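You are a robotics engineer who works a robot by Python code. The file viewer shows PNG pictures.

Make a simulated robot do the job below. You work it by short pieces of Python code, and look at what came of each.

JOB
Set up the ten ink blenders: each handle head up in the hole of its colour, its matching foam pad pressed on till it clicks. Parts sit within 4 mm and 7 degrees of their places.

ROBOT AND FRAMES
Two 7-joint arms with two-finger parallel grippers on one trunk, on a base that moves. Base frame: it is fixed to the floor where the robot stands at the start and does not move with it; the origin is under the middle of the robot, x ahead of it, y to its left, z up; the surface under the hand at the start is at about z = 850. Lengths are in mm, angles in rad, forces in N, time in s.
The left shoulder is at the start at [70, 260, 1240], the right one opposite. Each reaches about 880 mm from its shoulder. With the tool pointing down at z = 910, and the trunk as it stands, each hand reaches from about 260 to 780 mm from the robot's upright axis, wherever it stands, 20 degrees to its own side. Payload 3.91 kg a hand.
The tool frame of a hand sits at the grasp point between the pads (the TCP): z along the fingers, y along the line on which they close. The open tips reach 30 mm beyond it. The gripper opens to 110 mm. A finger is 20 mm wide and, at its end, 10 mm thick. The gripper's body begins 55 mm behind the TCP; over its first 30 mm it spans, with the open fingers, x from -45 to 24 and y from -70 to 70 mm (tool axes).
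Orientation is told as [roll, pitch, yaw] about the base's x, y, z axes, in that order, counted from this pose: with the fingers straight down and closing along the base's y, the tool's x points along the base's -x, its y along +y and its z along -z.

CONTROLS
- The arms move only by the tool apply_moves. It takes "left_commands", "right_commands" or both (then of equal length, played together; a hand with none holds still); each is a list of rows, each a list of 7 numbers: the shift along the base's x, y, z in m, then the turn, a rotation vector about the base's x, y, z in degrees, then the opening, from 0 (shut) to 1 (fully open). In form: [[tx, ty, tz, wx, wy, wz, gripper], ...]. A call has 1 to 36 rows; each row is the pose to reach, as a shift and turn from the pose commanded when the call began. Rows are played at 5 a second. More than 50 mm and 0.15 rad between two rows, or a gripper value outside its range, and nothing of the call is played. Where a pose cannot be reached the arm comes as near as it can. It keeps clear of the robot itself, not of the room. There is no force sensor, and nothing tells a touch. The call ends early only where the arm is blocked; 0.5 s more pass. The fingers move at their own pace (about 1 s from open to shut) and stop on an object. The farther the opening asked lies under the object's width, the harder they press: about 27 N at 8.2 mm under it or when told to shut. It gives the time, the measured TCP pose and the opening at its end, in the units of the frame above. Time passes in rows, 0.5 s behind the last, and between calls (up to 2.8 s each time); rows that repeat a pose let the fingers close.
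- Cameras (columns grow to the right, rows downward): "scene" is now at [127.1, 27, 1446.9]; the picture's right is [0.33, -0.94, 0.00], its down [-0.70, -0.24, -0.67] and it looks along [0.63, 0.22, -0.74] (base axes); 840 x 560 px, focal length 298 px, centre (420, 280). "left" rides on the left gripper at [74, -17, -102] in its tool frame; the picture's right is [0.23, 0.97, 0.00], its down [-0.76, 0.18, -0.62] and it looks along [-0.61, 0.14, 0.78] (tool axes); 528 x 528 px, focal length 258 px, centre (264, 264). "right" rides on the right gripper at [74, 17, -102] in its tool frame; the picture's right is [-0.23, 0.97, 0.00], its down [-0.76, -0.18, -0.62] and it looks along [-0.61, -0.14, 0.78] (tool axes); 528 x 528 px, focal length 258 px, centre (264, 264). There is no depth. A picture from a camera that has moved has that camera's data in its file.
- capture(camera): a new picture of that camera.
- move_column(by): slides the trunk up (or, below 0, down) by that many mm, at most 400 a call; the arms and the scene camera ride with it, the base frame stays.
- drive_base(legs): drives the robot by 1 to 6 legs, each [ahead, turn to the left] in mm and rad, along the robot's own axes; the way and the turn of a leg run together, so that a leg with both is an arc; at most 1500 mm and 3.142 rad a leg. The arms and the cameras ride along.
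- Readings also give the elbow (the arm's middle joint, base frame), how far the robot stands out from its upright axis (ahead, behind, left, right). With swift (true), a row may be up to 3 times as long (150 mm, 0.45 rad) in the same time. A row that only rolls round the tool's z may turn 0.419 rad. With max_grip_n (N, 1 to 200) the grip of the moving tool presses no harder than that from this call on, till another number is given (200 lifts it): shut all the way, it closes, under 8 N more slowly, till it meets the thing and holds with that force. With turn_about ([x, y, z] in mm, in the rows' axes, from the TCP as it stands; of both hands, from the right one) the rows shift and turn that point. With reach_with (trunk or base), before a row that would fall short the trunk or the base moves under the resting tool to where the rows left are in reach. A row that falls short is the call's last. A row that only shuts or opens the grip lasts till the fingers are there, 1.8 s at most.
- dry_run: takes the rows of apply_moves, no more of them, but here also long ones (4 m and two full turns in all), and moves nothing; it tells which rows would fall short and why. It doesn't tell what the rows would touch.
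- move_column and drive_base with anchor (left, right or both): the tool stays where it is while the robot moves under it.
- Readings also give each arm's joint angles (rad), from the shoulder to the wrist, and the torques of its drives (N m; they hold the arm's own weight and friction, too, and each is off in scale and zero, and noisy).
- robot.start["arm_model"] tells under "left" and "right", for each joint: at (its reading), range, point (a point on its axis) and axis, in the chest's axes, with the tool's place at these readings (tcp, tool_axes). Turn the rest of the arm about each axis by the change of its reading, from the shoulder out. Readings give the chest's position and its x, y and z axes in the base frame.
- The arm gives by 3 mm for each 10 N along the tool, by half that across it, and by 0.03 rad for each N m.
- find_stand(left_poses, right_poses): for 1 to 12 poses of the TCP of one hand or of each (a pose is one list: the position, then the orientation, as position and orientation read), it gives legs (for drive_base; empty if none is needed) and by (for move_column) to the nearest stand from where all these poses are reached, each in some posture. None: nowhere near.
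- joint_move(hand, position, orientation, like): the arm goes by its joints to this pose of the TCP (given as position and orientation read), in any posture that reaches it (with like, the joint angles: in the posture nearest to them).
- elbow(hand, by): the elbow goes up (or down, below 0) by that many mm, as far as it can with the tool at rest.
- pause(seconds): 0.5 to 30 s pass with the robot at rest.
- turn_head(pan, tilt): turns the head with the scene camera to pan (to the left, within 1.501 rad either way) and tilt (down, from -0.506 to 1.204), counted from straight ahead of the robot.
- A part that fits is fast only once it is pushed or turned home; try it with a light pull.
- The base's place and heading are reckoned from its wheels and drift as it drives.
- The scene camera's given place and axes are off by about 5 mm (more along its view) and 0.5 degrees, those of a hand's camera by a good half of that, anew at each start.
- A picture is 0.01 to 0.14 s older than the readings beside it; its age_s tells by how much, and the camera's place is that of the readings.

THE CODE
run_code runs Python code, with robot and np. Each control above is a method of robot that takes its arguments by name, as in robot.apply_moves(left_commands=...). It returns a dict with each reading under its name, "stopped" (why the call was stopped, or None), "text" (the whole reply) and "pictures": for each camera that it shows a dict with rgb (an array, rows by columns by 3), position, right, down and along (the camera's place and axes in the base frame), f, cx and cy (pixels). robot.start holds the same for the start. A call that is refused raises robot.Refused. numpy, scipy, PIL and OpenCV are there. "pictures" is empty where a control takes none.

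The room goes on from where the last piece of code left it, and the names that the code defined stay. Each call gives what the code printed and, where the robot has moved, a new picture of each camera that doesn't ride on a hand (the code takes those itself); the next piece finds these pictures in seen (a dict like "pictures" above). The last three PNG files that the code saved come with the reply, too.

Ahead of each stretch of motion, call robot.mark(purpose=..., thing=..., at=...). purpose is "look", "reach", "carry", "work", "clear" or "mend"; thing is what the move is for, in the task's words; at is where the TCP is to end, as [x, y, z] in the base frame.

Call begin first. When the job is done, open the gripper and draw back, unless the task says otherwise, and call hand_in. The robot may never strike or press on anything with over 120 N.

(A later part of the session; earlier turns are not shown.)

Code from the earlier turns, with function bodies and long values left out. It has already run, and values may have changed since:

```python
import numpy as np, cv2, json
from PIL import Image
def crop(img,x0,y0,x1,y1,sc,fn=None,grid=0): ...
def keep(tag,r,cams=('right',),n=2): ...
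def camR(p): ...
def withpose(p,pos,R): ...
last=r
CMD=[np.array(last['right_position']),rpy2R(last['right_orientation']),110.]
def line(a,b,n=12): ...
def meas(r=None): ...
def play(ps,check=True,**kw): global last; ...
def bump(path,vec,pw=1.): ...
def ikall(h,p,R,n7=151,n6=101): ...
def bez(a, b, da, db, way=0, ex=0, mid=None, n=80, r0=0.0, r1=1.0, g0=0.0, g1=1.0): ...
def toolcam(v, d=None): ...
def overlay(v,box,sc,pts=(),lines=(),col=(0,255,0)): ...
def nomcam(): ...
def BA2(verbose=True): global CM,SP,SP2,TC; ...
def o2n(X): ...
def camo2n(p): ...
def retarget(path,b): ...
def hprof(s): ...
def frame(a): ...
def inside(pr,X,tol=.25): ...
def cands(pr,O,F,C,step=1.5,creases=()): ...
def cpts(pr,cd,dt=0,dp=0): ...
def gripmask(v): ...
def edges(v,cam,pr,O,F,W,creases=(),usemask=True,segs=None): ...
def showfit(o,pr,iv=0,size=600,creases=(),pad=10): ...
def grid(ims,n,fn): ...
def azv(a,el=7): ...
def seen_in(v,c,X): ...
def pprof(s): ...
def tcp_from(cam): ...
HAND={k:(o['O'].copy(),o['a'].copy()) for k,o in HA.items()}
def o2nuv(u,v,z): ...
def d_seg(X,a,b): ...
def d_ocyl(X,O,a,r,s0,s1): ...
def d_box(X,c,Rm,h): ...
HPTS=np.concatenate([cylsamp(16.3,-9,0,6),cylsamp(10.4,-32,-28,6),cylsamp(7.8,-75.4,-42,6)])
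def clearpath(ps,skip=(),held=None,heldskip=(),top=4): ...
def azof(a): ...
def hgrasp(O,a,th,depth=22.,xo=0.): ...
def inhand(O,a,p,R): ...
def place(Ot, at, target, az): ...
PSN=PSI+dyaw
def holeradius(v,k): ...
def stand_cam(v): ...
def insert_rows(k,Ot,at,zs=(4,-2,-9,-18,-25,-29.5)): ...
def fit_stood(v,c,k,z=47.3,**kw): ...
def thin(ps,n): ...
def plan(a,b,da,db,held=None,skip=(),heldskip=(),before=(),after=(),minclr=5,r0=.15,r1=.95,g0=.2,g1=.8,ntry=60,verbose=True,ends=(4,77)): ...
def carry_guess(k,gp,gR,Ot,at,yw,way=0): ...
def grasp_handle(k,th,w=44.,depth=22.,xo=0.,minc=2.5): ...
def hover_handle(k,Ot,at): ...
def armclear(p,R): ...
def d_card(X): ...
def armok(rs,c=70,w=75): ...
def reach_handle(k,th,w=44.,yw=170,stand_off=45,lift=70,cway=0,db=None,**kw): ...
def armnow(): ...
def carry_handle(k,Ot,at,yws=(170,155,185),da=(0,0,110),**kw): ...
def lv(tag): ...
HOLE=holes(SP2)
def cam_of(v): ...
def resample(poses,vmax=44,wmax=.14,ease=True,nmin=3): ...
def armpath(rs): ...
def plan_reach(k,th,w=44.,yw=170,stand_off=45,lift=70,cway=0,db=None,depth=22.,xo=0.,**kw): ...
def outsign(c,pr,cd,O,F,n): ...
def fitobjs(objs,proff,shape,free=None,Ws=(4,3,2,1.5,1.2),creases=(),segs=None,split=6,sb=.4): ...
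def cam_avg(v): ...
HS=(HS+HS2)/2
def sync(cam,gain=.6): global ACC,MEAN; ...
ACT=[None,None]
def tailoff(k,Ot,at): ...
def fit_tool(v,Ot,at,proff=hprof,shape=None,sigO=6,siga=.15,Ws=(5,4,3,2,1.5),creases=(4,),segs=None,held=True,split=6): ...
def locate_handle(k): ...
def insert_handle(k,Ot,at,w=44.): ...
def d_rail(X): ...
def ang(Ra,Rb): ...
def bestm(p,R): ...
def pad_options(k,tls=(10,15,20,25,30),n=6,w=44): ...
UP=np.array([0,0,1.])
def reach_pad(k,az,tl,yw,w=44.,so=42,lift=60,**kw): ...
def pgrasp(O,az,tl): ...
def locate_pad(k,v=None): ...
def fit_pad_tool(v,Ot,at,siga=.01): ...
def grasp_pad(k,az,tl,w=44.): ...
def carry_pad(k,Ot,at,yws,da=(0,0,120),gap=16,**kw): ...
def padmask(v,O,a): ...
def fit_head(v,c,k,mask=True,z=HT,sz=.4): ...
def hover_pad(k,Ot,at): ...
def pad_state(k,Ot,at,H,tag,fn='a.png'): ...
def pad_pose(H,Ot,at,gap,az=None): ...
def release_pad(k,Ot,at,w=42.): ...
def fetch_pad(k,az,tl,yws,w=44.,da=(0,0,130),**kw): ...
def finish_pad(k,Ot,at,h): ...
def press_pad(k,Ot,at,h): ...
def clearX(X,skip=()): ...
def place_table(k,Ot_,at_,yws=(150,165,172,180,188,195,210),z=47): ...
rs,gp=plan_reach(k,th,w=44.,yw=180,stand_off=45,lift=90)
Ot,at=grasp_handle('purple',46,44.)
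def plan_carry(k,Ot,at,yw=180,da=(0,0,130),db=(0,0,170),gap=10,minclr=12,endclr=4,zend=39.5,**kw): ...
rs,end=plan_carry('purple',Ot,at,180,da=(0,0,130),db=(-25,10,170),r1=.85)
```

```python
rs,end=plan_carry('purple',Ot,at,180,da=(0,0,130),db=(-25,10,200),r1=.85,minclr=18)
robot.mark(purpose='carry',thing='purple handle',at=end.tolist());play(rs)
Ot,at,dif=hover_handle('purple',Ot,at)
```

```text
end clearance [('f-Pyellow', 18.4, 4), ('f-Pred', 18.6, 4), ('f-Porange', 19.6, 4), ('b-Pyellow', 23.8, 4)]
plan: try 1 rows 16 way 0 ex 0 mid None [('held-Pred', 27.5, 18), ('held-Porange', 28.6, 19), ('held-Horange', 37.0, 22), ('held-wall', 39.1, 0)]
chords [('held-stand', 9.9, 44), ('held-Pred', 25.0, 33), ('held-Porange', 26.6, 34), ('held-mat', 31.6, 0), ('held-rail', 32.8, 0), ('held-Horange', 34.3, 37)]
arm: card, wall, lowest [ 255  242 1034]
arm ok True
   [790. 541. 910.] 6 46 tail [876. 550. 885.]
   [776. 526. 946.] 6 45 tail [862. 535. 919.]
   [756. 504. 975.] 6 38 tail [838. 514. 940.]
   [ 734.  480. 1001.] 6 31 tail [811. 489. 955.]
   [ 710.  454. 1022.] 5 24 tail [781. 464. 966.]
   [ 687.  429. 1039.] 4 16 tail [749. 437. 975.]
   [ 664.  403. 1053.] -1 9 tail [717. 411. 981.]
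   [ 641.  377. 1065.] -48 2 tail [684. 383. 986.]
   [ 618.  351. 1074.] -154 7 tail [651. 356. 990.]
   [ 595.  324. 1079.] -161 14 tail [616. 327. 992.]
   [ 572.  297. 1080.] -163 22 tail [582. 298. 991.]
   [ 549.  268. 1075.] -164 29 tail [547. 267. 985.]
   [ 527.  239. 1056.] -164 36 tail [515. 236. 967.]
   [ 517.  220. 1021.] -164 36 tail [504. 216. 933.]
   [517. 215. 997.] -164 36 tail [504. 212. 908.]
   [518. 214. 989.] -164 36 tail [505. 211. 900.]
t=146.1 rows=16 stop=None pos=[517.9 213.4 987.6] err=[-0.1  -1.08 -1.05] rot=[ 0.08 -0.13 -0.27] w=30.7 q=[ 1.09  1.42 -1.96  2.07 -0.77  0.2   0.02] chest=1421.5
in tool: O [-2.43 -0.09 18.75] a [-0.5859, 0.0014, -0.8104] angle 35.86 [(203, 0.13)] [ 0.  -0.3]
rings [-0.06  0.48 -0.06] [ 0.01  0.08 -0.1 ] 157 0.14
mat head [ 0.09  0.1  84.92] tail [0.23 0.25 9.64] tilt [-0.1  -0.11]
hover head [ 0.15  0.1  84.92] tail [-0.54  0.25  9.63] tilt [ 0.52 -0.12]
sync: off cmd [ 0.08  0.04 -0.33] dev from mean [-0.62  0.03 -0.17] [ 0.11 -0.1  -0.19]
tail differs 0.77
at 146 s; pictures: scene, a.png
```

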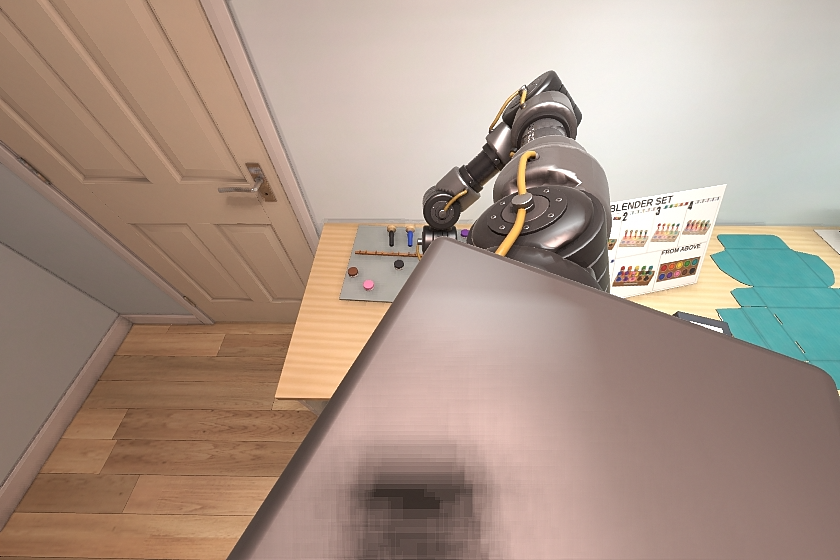

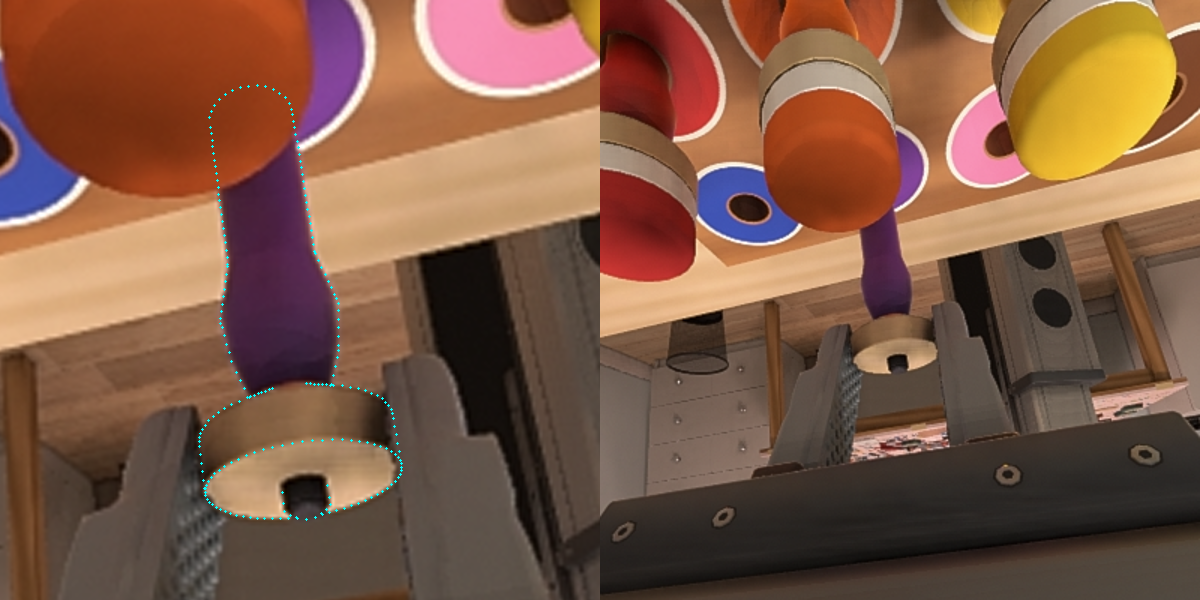

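```python
def insert_front(k,Ot,at,zs=(4,-2,-9,-18,-25,-29.2)):
    if np.linalg.norm(tailoff(k,Ot,at)[:2])>2.2:
        rs=insert_rows(k,Ot,at,(5,2.5));play(rs)
        v=keep('rim '+k,last)['right'];sync(stand_cam(v));e=tailoff(k,Ot,at);print('tail at rim',e)
        if np.linalg.norm(e[:2])>1.8: raise RuntimeError('off')
        zs=(1,-3)+tuple(zs[2:])
    rs=insert_rows(k,Ot,at,zs);print(clearpath(rs))
    robot.mark(purpose='carry',thing=k+' handle',at=rs[-1][0].tolist());play(rs)
    v=keep('in '+k,last)['right'];c=stand_cam(v);p,R=tcp_from(c)
    o=fit_tool(v,Ot,at,siga=.03)
    print('tcp-cmd',p-CMD[0],'head by hand',p+R@Ot-HOLE[k],'by picture',p+R@o['O']-HOLE[k],'torques',last['right_joint torques'])
    grid([showfit(o,hprof(HS),size=600,creases=(4,),pad=25),np.array(crop(v['rgb'],64,0,464,400,1.5))],2,'a.png')
    return v,c,o
v,c,o=insert_front('purple',Ot,at)
```

```text
[('f-Porange', 13.4, 5), ('f-Horange', 23.9, 5), ('b-Pyellow', 24.6, 5), ('b-Porange', 24.6, 5)]
t=147.6 rows=6 stop=None pos=[518.6 215.4 949.5] err=[ 0.68  0.98 -0.02] rot=[-0.33  0.13  0.04] w=30.7 q=[ 1.09  1.35 -2.08  1.98 -0.67  0.2  -0.  ] chest=1418.0
rings [ 0.47 -0.28 -0.6 ] [-0.05  0.05 -0.06] 148 0.19
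in tool: O [-1.21  0.17 16.77] a [-0.5957, -0.0079, -0.8032] angle 36.56 [(87, 0.21)] [-0.    0.07]
tcp-cmd [0.46 0.34 1.45] head by hand [ 0.43  0.23 47.6 ] by picture [ 2.6   0.56 48.47] torques [7.81, 6.52, 2.71, 0.96, 0.01, 0.23, 0.06]
at 148 s; pictures: scene, a.png
```

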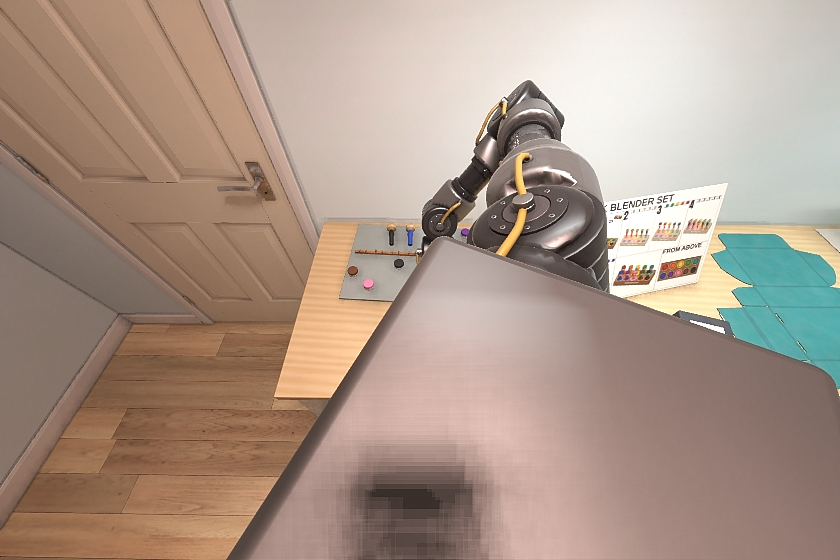

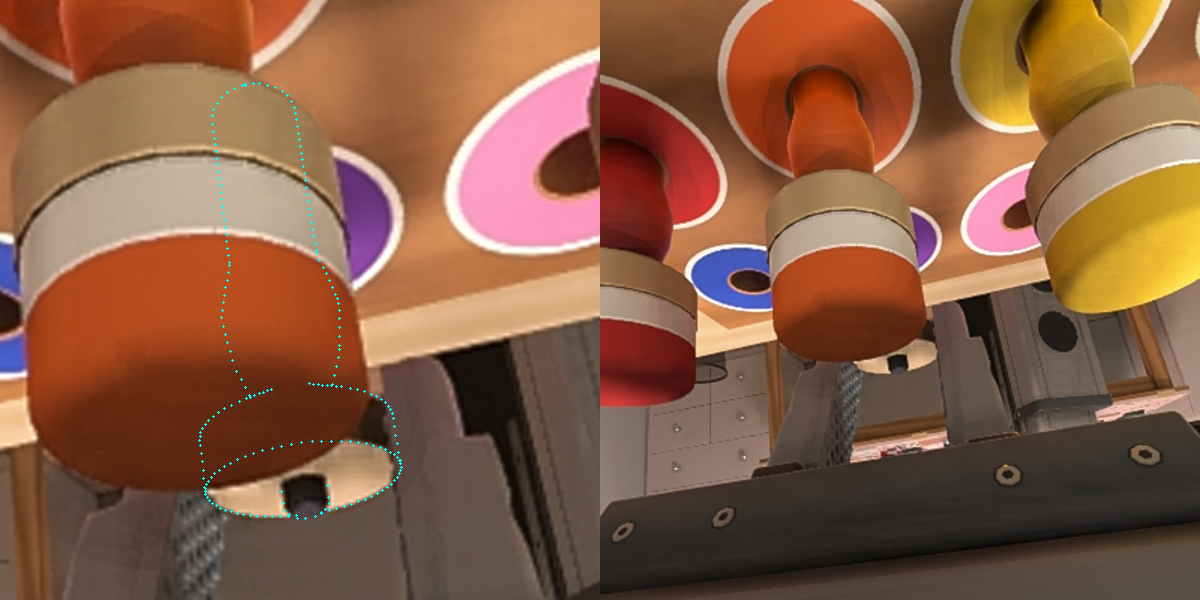

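```python
def let_go(k,w=44.):
    robot.mark(purpose='clear',thing=k+' handle',at=CMD[0].tolist());play([(CMD[0],CMD[1],w)],check=False)
    v=keep('rel '+k,last)['right'];c=stand_cam(v);HAND[k]=(HOLE[k]+[0,0,47.3],UP.copy());sync(c)
    p,R=ACT;Ot,at=inhand(*HAND[k],p,R);o=dict(O=Ot,a=at,views=[(v,withpose(v,TC['position'],camR(TC)))],F=frame(at))
    try: Image.fromarray(showfit(o,hprof(HS),size=600,creases=(4,),pad=25)).save('b.png')
    except Exception as e: print(e);crop(v['rgb'],64,0,464,400,1.5,'b.png')
let_go('purple')
k='brown'
for th in (36,38,40,42):
    O,a=HAND[k];gp,gR=hgrasp(O,a,th);Ot,at=inhand(O,a,gp,gR)
    print(th,clearpath(line((gp-45*gR[:,2],gR,44),(gp,gR,44),6)),bestm(gp,gR)[0].round(2),bestm(gp-45*gR[:,2],gR)[0].round(2))
    place_table(k,Ot,at,(172,180,188))
```

```text
t=148.4 rows=1 stop=None pos=[519.3 214.4 949. ] err=[ 1.38 -0.02 -0.52] rot=[-0.26  0.04  0.12] w=43.8 q=[ 1.09  1.35 -2.08  1.98 -0.66  0.2  -0.  ] chest=1417.9
rings [ 0.7  -1.05  0.01] [-0.03  0.06  0.01] 145 0.18
sync: off cmd [0.54 0.05 0.15] dev from mean [0.15 0.05 0.05] [-0.25  0.13  0.09]
36 [('f-mat', 4.7, 6), ('f-Hbrown', 5.7, 6), ('b-Porange', 30.1, 0), ('b-Pyellow', 30.3, 0)] 0.38 0.24
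       172: 0.68/0.57 f-Pgreen 7.1 | 180: 0.69/0.24 b-Pteal 12.1 | 188: 0.64/0.53 f-Pgreen 7.3
38 [('f-mat', 4.6, 6), ('f-Hbrown', 5.7, 6), ('b-Porange', 25.0, 0), ('b-Pyellow', 29.4, 1)] 0.37 0.23
       172: 0.65/0.54 f-Pgreen 8.7 | 180: 0.66/0.54 f-Pteal 13.5 | 188: 0.65/0.54 f-Pgreen 9.0
40 [('f-mat', 4.5, 6), ('f-Hbrown', 5.7, 6), ('b-Porange', 20.4, 0), ('b-Pyellow', 28.9, 0)] 0.36 0.21
       172: 0.62/0.51 f-Pgreen 10.1 | 180: 0.62/0.43 f-Pteal 14.9 | 188: 0.62/0.40 f-Pgreen 10.4
42 [('f-mat', 4.4, 6), ('f-Hbrown', 5.7, 6), ('b-Porange', 15.0, 1), ('b-Horange', 25.0, 1)] 0.34 0.2
       172: 0.59/0.48 f-Pgreen 11.6 | 180: 0.60/0.48 f-Pteal 16.5 | 188: 0.59/0.25 f-Pgreen 11.8
at 148 s; pictures: scene, b.png
```

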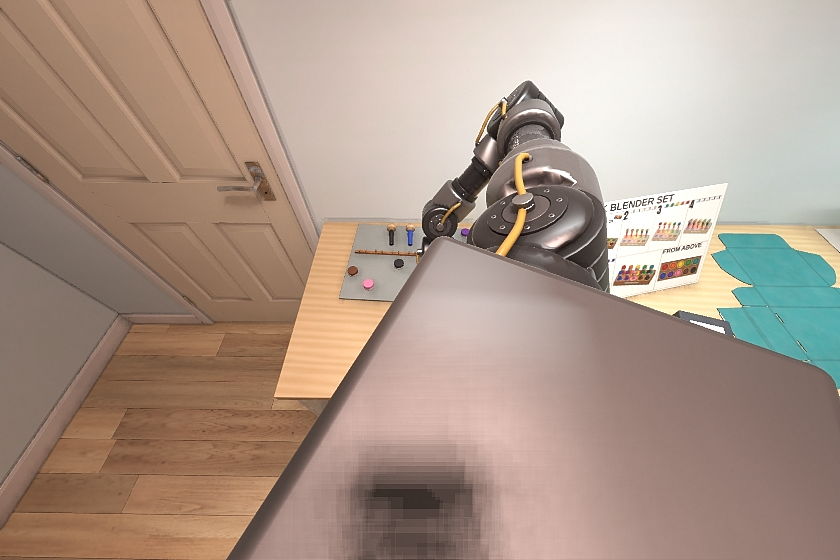

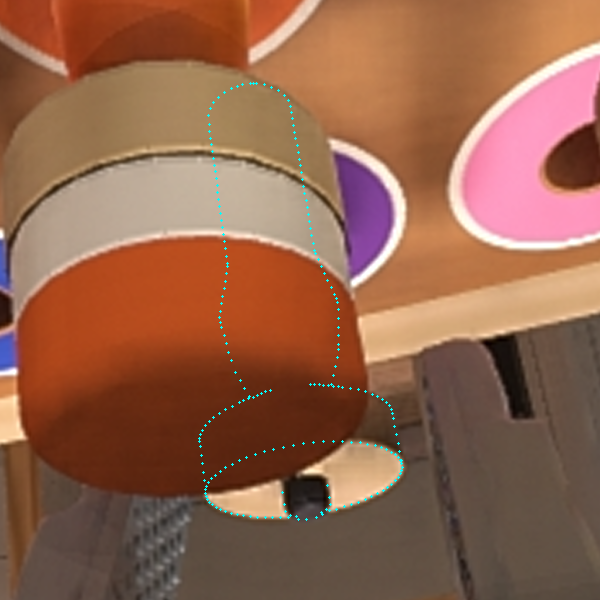

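```python
def chords(rs,skip=(),held=None,top=6):
    rr=[tuple(CMD)]+list(rs);fine=[x for a_,b_ in zip(rr[:-1],rr[1:]) for x in line(a_,b_,3)[1:]]
    return clearpath(fine,skip,held=held,top=top)
def showrows(rs):
    for p,R,w in rs: print('  ',p.round(),round(azof(R[:,2])),round(np.degrees(np.arccos(-R[2,2]))),round(w))
rs,gp=plan_reach('brown',39,w=44.,yw=180,stand_off=45,lift=110,db=np.array([-10,5,75.]))
print(armok(rs));print(chords(rs));showrows(rs)
```

```text
plan: try 1 rows 14 way 0 ex 0 mid None [('f-Hpurple', 7.4, 0), ('f-Pyellow', 25.4, 0), ('f-Pred', 25.6, 0), ('f-Porange', 26.1, 0)]
[(262, 276, 1123), (306, 272, 1189), (317, 270, 1208), None, (389, 264, 1181), (328, 263, 1087), (254, 277, 1059)]
arm: card, wall, lowest [ 252  262 1047]
True
[('f-Hpurple', 5.4, 0), ('f-Pyellow', 21.0, 0), ('f-Pred', 21.1, 0), ('f-Porange', 21.8, 0), ('b-Porange', 22.7, 41), ('f-Hbrown', 27.5, 41)]
   [523. 216. 971.] -164 36 44
   [ 544.  219. 1007.] -164 35 44
   [ 564.  222. 1021.] -163 28 44
   [ 582.  224. 1026.] -160 22 44
   [ 599.  226. 1026.] -153 15 44
   [ 615.  228. 1022.] -135 10 44
   [ 630.  230. 1017.] -93 8 44
   [ 645.  231. 1009.] -54 10 44
   [660. 232. 999.] -38 16 44
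   [674. 234. 987.] -31 22 44
   [688. 234. 972.] -29 29 44
   [701. 235. 952.] -28 35 44
   [708. 234. 935.] -28 39 44
   [709. 234. 926.] -28 39 44
at 148 s; pictures: scene
```

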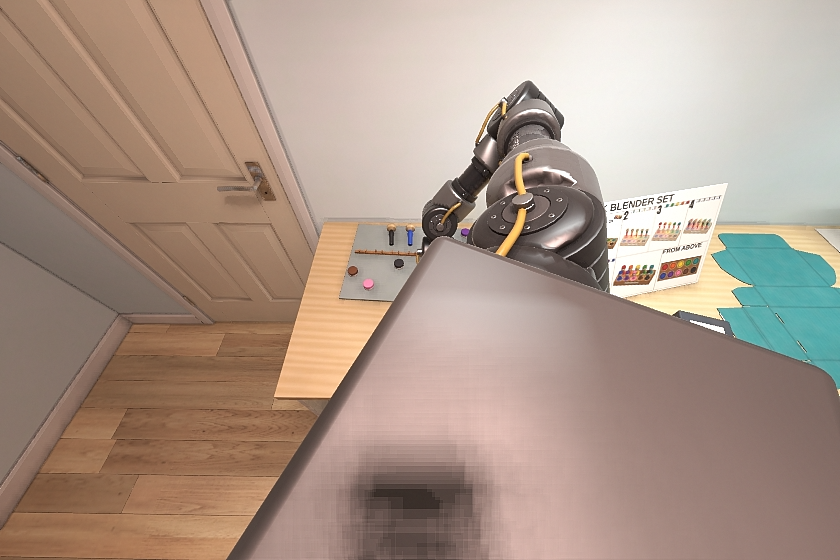

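```python
robot.mark(purpose='reach',thing='brown handle',at=gp.tolist());play(rs)
v=locate_handle('brown')
```

```text
t=151.6 rows=14 stop=None pos=[710.4 233.2 926.4] err=[ 1.01 -0.56  0.3 ] rot=[-0.05 -0.19 -0.14] w=43.8 q=[ 1.18  0.98 -2.24  1.8  -1.35 -0.67  1.39] chest=1417.7
brown [743.49 215.25 874.84] moved [ 0.86 -0.93  0.24] az 151.9 el 7.1 [(306, 0.12)] [ 0.05 -0.27]
sync: off cmd [ 1.73 -0.76  1.16] dev from mean [ 1.6  -0.64  1.05] [-0.08 -0.18 -0.12]
at 152 s; pictures: scene, a.png
```

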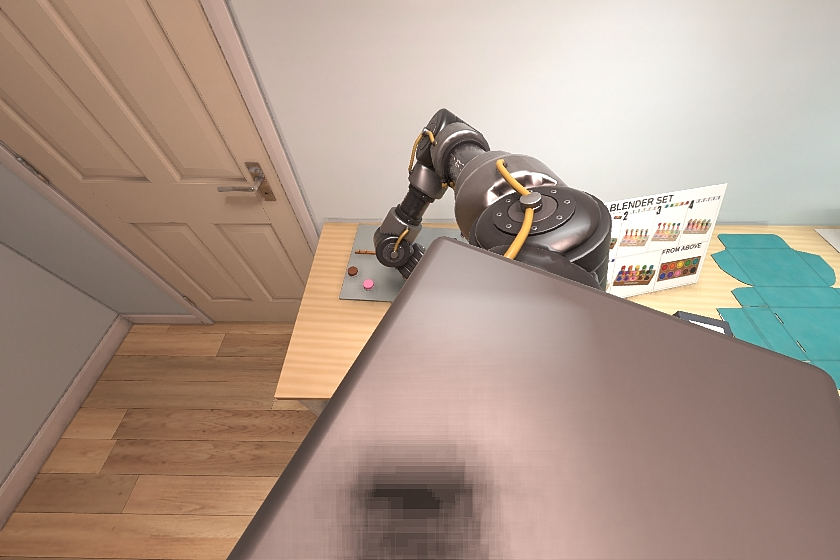

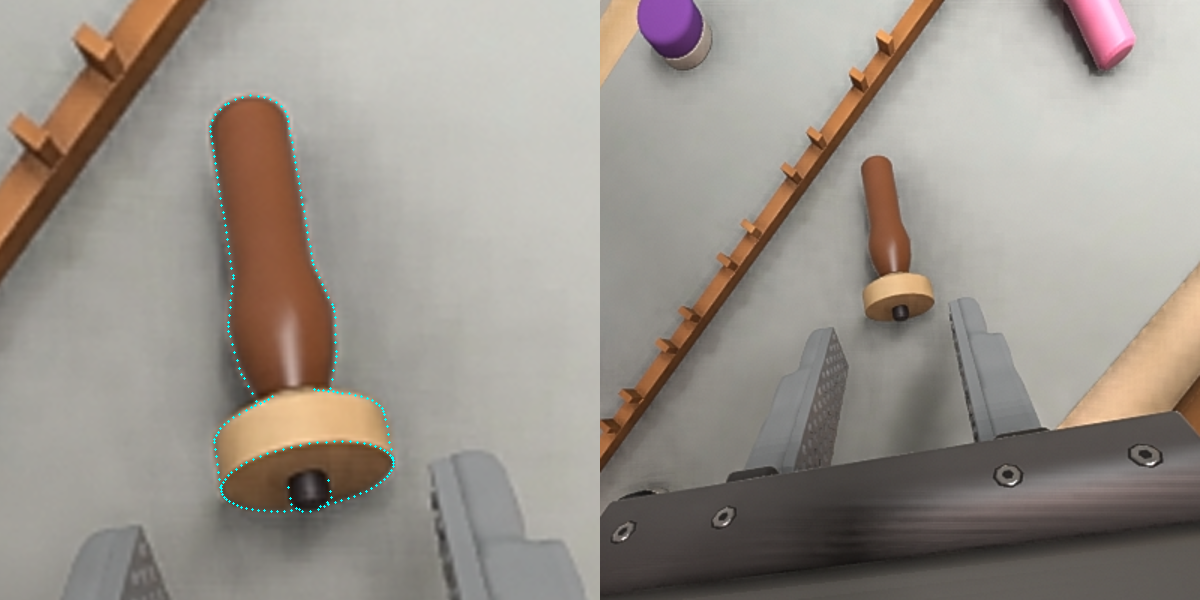

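```python
Ot,at=grasp_handle('brown',39,44.)
rs,end=plan_carry('brown',Ot,at,180,da=(0,0,190),db=(-25,0,210),r1=.85,minclr=17)
```

```text
approach [('f-mat', 4.8, 10), ('f-Hbrown', 5.6, 8), ('b-Porange', 23.8, 0), ('b-Pyellow', 29.3, 2)]
t=153.6 rows=5 stop=None pos=[734.6 219.6 890.9] err=[-0.71 -0.02 -0.47] rot=[-0.13 -0.15  0.17] w=30.9 q=[ 1.07  1.   -2.21  1.65 -1.19 -0.7   1.21] chest=1417.6
in tool: O [-2.01 -0.16 18.56] a [-0.6874, -0.0101, -0.7262] angle 43.43 [(228, 0.12)] [ 0.03 -0.32]
end clearance [('f-Pteal', 13.7, 4), ('f-Pyellow', 14.6, 4), ('b-Pteal', 15.2, 4), ('f-Pgreen', 15.4, 4)]
plan: try 1 rows 17 way 0 ex 0 mid None [('held-Pgreen', 37.5, 21), ('b-Pyellow', 38.4, 0), ('held-Hgreen', 39.2, 22), ('b-Hyellow', 46.3, 0)]
chords [('held-stand', 9.9, 47), ('held-Pgreen', 31.7, 47), ('b-Pyellow', 33.5, 0), ('held-rail', 33.6, 0), ('held-mat', 36.1, 0), ('held-Hgreen', 36.1, 47)]
arm: card, wall, lowest [ 244  262 1028]
arm ok True
   [734. 219. 913.] -28 39 tail [809. 179. 887.]
   [727. 215. 954.] -28 39 tail [802. 175. 929.]
   [714. 208. 993.] -29 34 tail [787. 171. 960.]
   [ 699.  199. 1023.] -30 27 tail [769. 167. 980.]
   [ 684.  191. 1045.] -34 21 tail [750. 163. 993.]
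   [ 669.  182. 1062.] -43 15 tail [ 730.  158. 1002.]
   [ 654.  174. 1075.] -64 10 tail [ 708.  154. 1008.]
   [ 640.  165. 1086.] -107 8 tail [ 686.  149. 1012.]
   [ 625.  157. 1093.] -140 12 tail [ 663.  143. 1014.]
   [ 611.  148. 1098.] -154 17 tail [ 639.  138. 1015.]
   [ 596.  139. 1099.] -161 24 tail [ 615.  131. 1013.]
   [ 582.  130. 1096.] -163 30 tail [ 590.  124. 1008.]
   [ 568.  121. 1086.] -164 37 tail [565. 116. 998.]
   [ 554.  111. 1062.] -164 43 tail [541. 107. 975.]
   [ 548.  105. 1021.] -164 43 tail [535. 101. 934.]
   [550. 104. 996.] -164 43 tail [536. 100. 908.]
   [550. 103. 987.] -164 43 tail [537. 100. 900.]
at 154 s; pictures: scene
```

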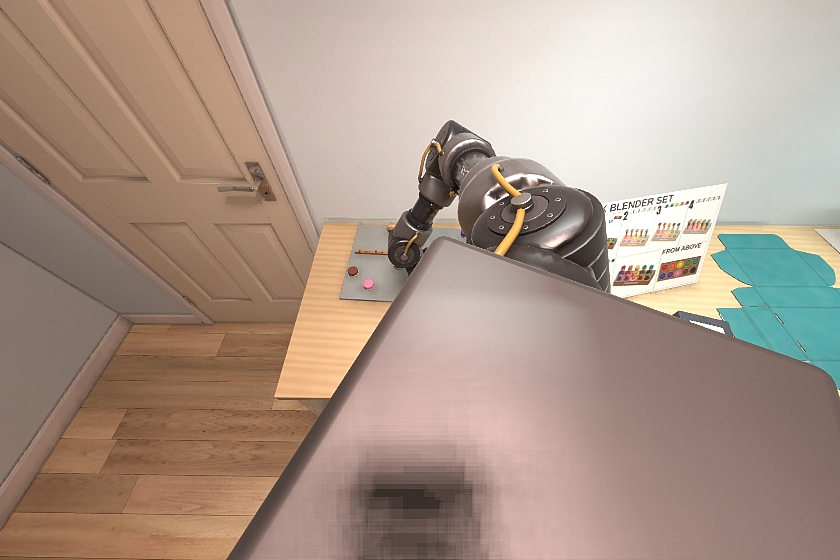

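```python
rs,end=plan_carry('brown',Ot,at,180,da=(0,0,160),db=(-22,0,190),r1=.85,minclr=22)
robot.mark(purpose='carry',thing='brown handle',at=end.tolist());play(rs)
Ot,at,dif=hover_handle('brown',Ot,at)
```

```text
end clearance [('f-Pteal', 13.7, 4), ('f-Pyellow', 14.6, 4), ('b-Pteal', 15.2, 4), ('f-Pgreen', 15.4, 4)]
plan: try 1 rows 17 way 0 ex 0 mid None [('held-Pgreen', 30.6, 18), ('b-Pyellow', 35.1, 0), ('held-Hgreen', 38.4, 22), ('b-Hyellow', 42.5, 0)]
chords [('held-stand', 9.9, 47), ('held-Pgreen', 28.8, 37), ('b-Pyellow', 32.4, 0), ('held-rail', 33.4, 0), ('held-mat', 34.5, 0), ('held-Hgreen', 35.9, 40)]
arm: card, wall, lowest [ 244  268 1030]
arm ok True
   [734. 219. 912.] -28 39 tail [809. 178. 886.]
   [726. 214. 952.] -28 38 tail [800. 174. 925.]
   [711. 206. 986.] -29 32 tail [784. 170. 951.]
   [ 697.  198. 1011.] -31 26 tail [766. 166. 966.]
   [ 682.  189. 1030.] -35 20 tail [748. 162. 977.]
   [ 668.  181. 1045.] -45 14 tail [728. 158. 984.]
   [ 654.  173. 1057.] -67 9 tail [707. 153. 990.]
   [ 640.  165. 1067.] -109 8 tail [686. 149. 993.]
   [ 626.  156. 1075.] -140 12 tail [663. 143. 996.]
   [ 612.  148. 1080.] -154 17 tail [640. 138. 997.]
   [ 598.  139. 1083.] -160 23 tail [617. 132. 996.]
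   [ 584.  131. 1081.] -163 29 tail [593. 125. 994.]
   [ 571.  122. 1075.] -164 36 tail [569. 117. 987.]
   [ 557.  112. 1058.] -164 42 tail [545. 109. 970.]
   [ 549.  105. 1020.] -164 43 tail [535. 101. 933.]
   [550. 104. 995.] -164 43 tail [536. 100. 908.]
   [550. 103. 987.] -164 43 tail [537. 100. 900.]
t=157.5 rows=17 stop=None pos=[548.3 104.3 986.9] err=[-2.19  0.82 -0.21] rot=[ 0.13 -0.26 -0.1 ] w=30.9 q=[ 1.17  1.59 -2.28  1.99 -0.7   0.36 -0.29] chest=1420.9
in tool: O [-2.19 -0.23 19.13] a [-0.6687, -0.0034, -0.7436] angle 41.96 [(170, 0.24)] [-0.   -0.54]
rings [-1.12  0.1   0.34] [-0.03 -0.03  0.01] 96 0.14
mat head [-2.47  1.3  84.71] tail [-2.26  1.36  9.43] tilt [-0.16 -0.05]
hover head [-2.99  1.22 84.42] tail [-4.77  1.23  9.16] tilt [ 1.35 -0.01]
sync: off cmd [-2.51  1.28 -0.53] dev from mean [-1.36  0.79  0.09] [ 0.05 -0.16 -0.02]
tail differs 2.53
at 158 s; pictures: scene, a.png
```

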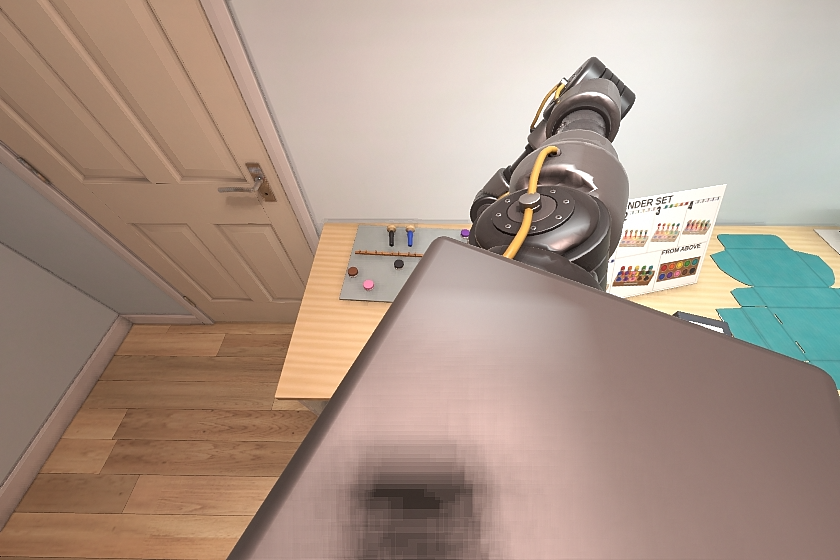

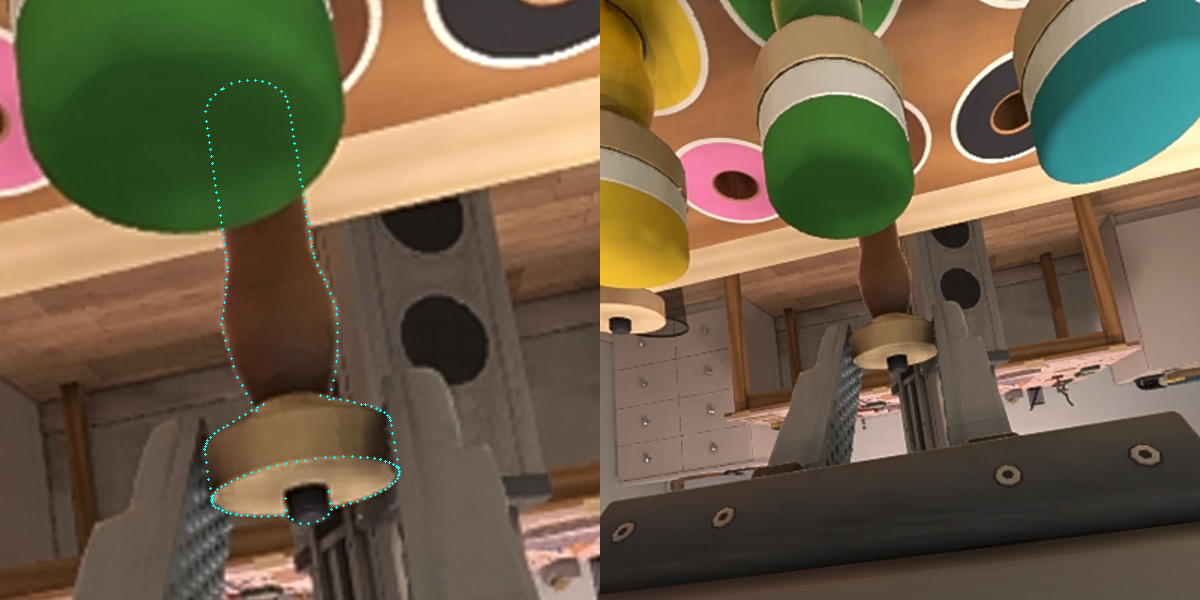

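```python
v1=lv('held brown');v2=lv('hover brown')
Om=np.array([-2.01,-0.16,18.56]);am_=np.array([-0.6874,-0.0101,-0.7262]);am_/=np.linalg.norm(am_)
ims=[]
for v in (v1,v2):
    q=withpose(v,TC['position'],camR(TC));o=dict(O=Om.copy(),a=am_.copy(),views=[(v,q)],F=frame(am_))
    ims.append(showfit(o,hprof(HS),size=700,creases=(4,),pad=12))
grid(ims,2,'a.png')
ims=[np.array(crop((np.clip(v['rgb']/255.,0,1)**.7*255).astype(np.uint8),222,190,302,260,9)) for v in (v1,v2)];grid(ims,2,'b.png')
```

```text
at 158 s; pictures: a.png, b.png
```

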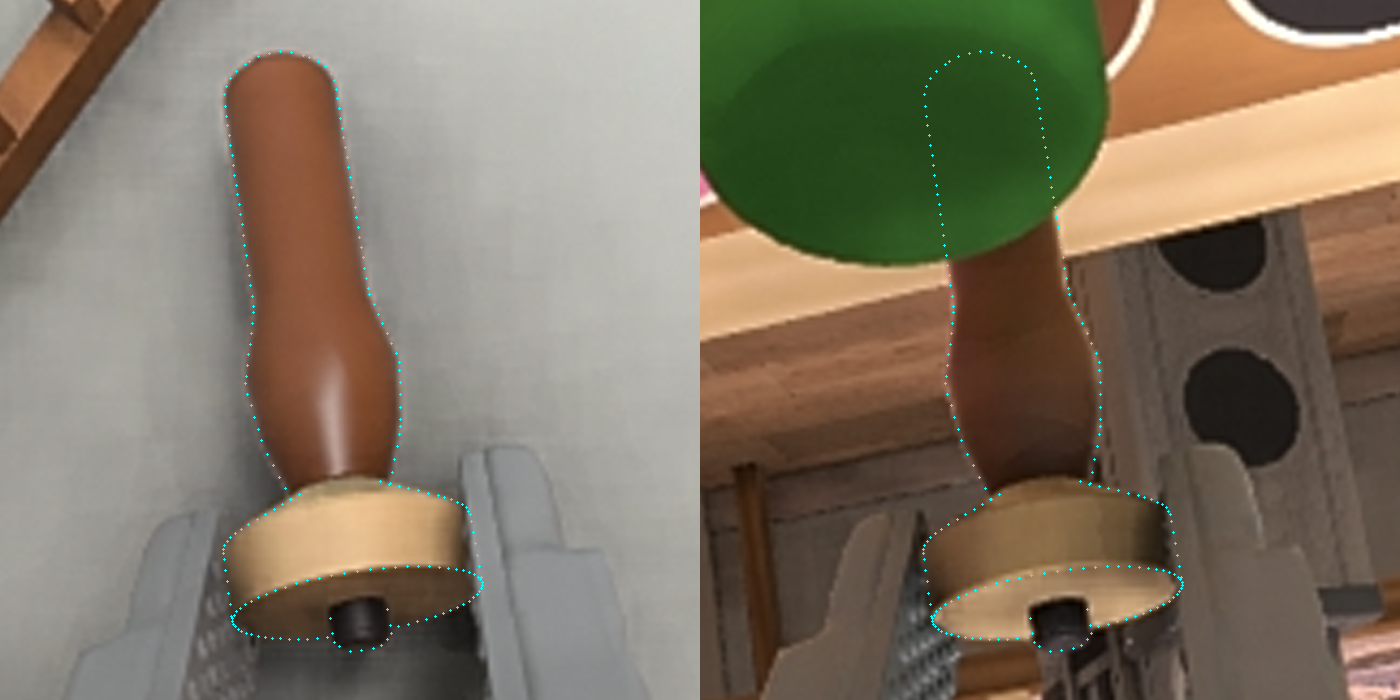

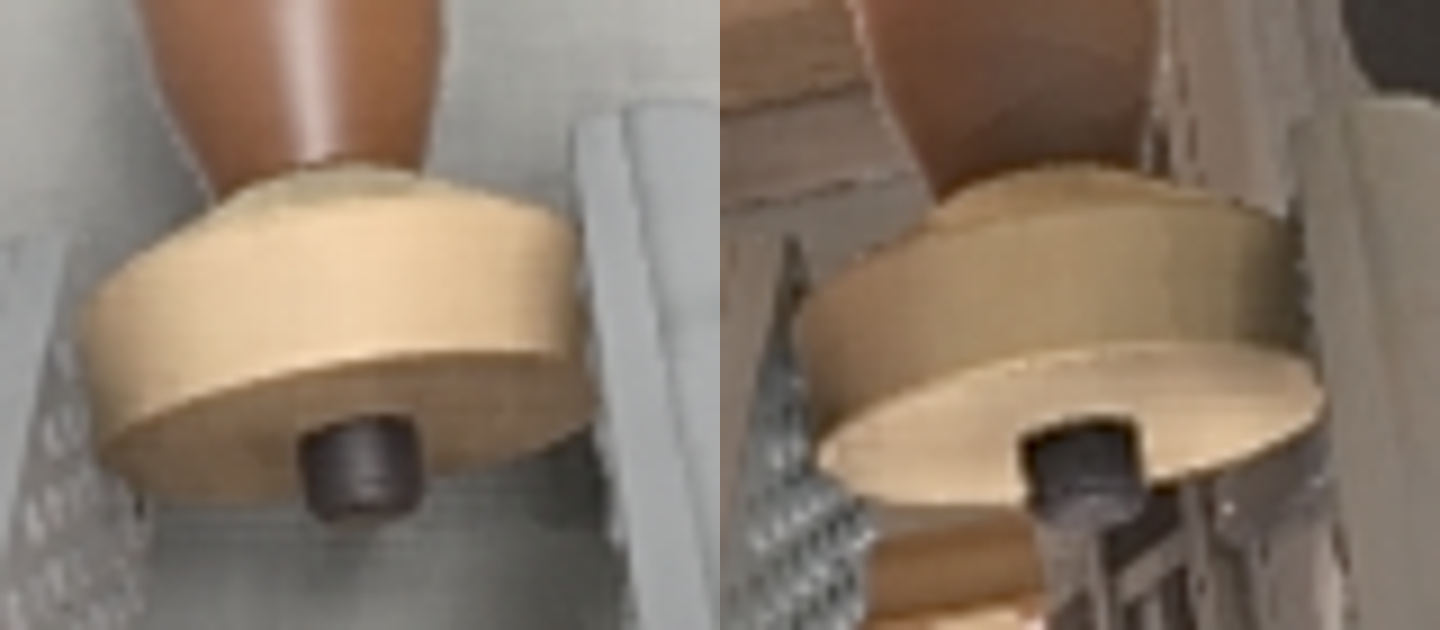

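```python
Ot=Om.copy();at=np.array([-0.684,-0.007,-0.7294]);at/=np.linalg.norm(at)
print(tailoff('brown',Ot,at))
v,c,o=insert_front('brown',Ot,at)
```

```text
[-2.66  1.49  9.43]
t=158.3 rows=2 stop=None pos=[550.7 104.  979. ] err=[ 0.26  0.55 -0.68] rot=[0.05 0.18 0.22] w=30.9 q=[ 1.16  1.58 -2.29  1.97 -0.68  0.38 -0.3 ] chest=1420.9
rings [0.12 0.14 0.32] [ 0.09  0.01 -0.1 ] 111 0.1
sync: off cmd [0.79 0.58 0.01] dev from mean [-0.02  0.92  0.06] [0.08 0.18 0.18]
tail at rim [0.53 0.66 2.55]
[('f-Pgreen', 8.3, 5), ('b-Pteal', 16.0, 5), ('b-Pgreen', 16.4, 5), ('b-Pyellow', 16.8, 5)]
t=159.8 rows=6 stop=None pos=[551.9 103.  948.8] err=[ 1.47 -0.46  0.82] rot=[ 0.21 -0.07 -0.4 ] w=30.9 q=[ 1.01  1.5  -2.25  1.89 -0.55  0.38 -0.29] chest=1418.9
rings [-0.94  0.01  0.14] [-0.03  0.03 -0.05] 147 0.13
in tool: O [ 0.55 -0.03 13.01] a [-0.6788, -0.0252, -0.7339] angle 42.77 [(35, 0.6)] [0.24 0.12]
tcp-cmd [ 0.44 -0.23  1.51] head by hand [ 0.43 -0.11 47.57] by picture [ 5.92  1.28 49.88] torques [4.3, 7.98, -0.12, -0.28, -0.16, -0.12, -0.04]
at 160 s; pictures: scene, a.png
```

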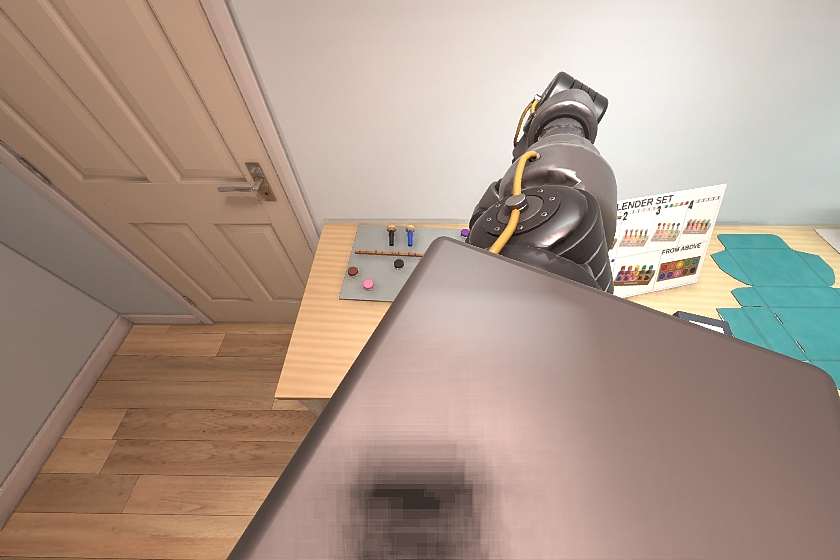

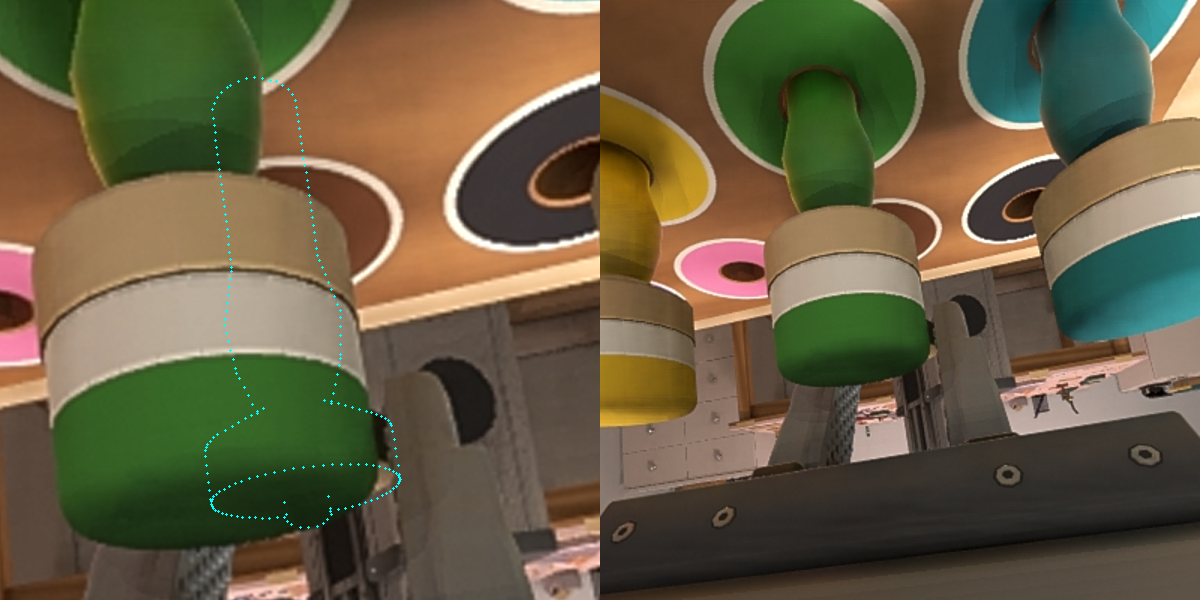

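```python
ims=[np.array(crop((np.clip(v['rgb']/255.,0,1)**.7*255).astype(np.uint8),250,190,320,260,9)) for v in (lv('rim brown'),lv('in brown'))];grid(ims,2,'a.png')
```

```text
at 160 s; pictures: a.png
```

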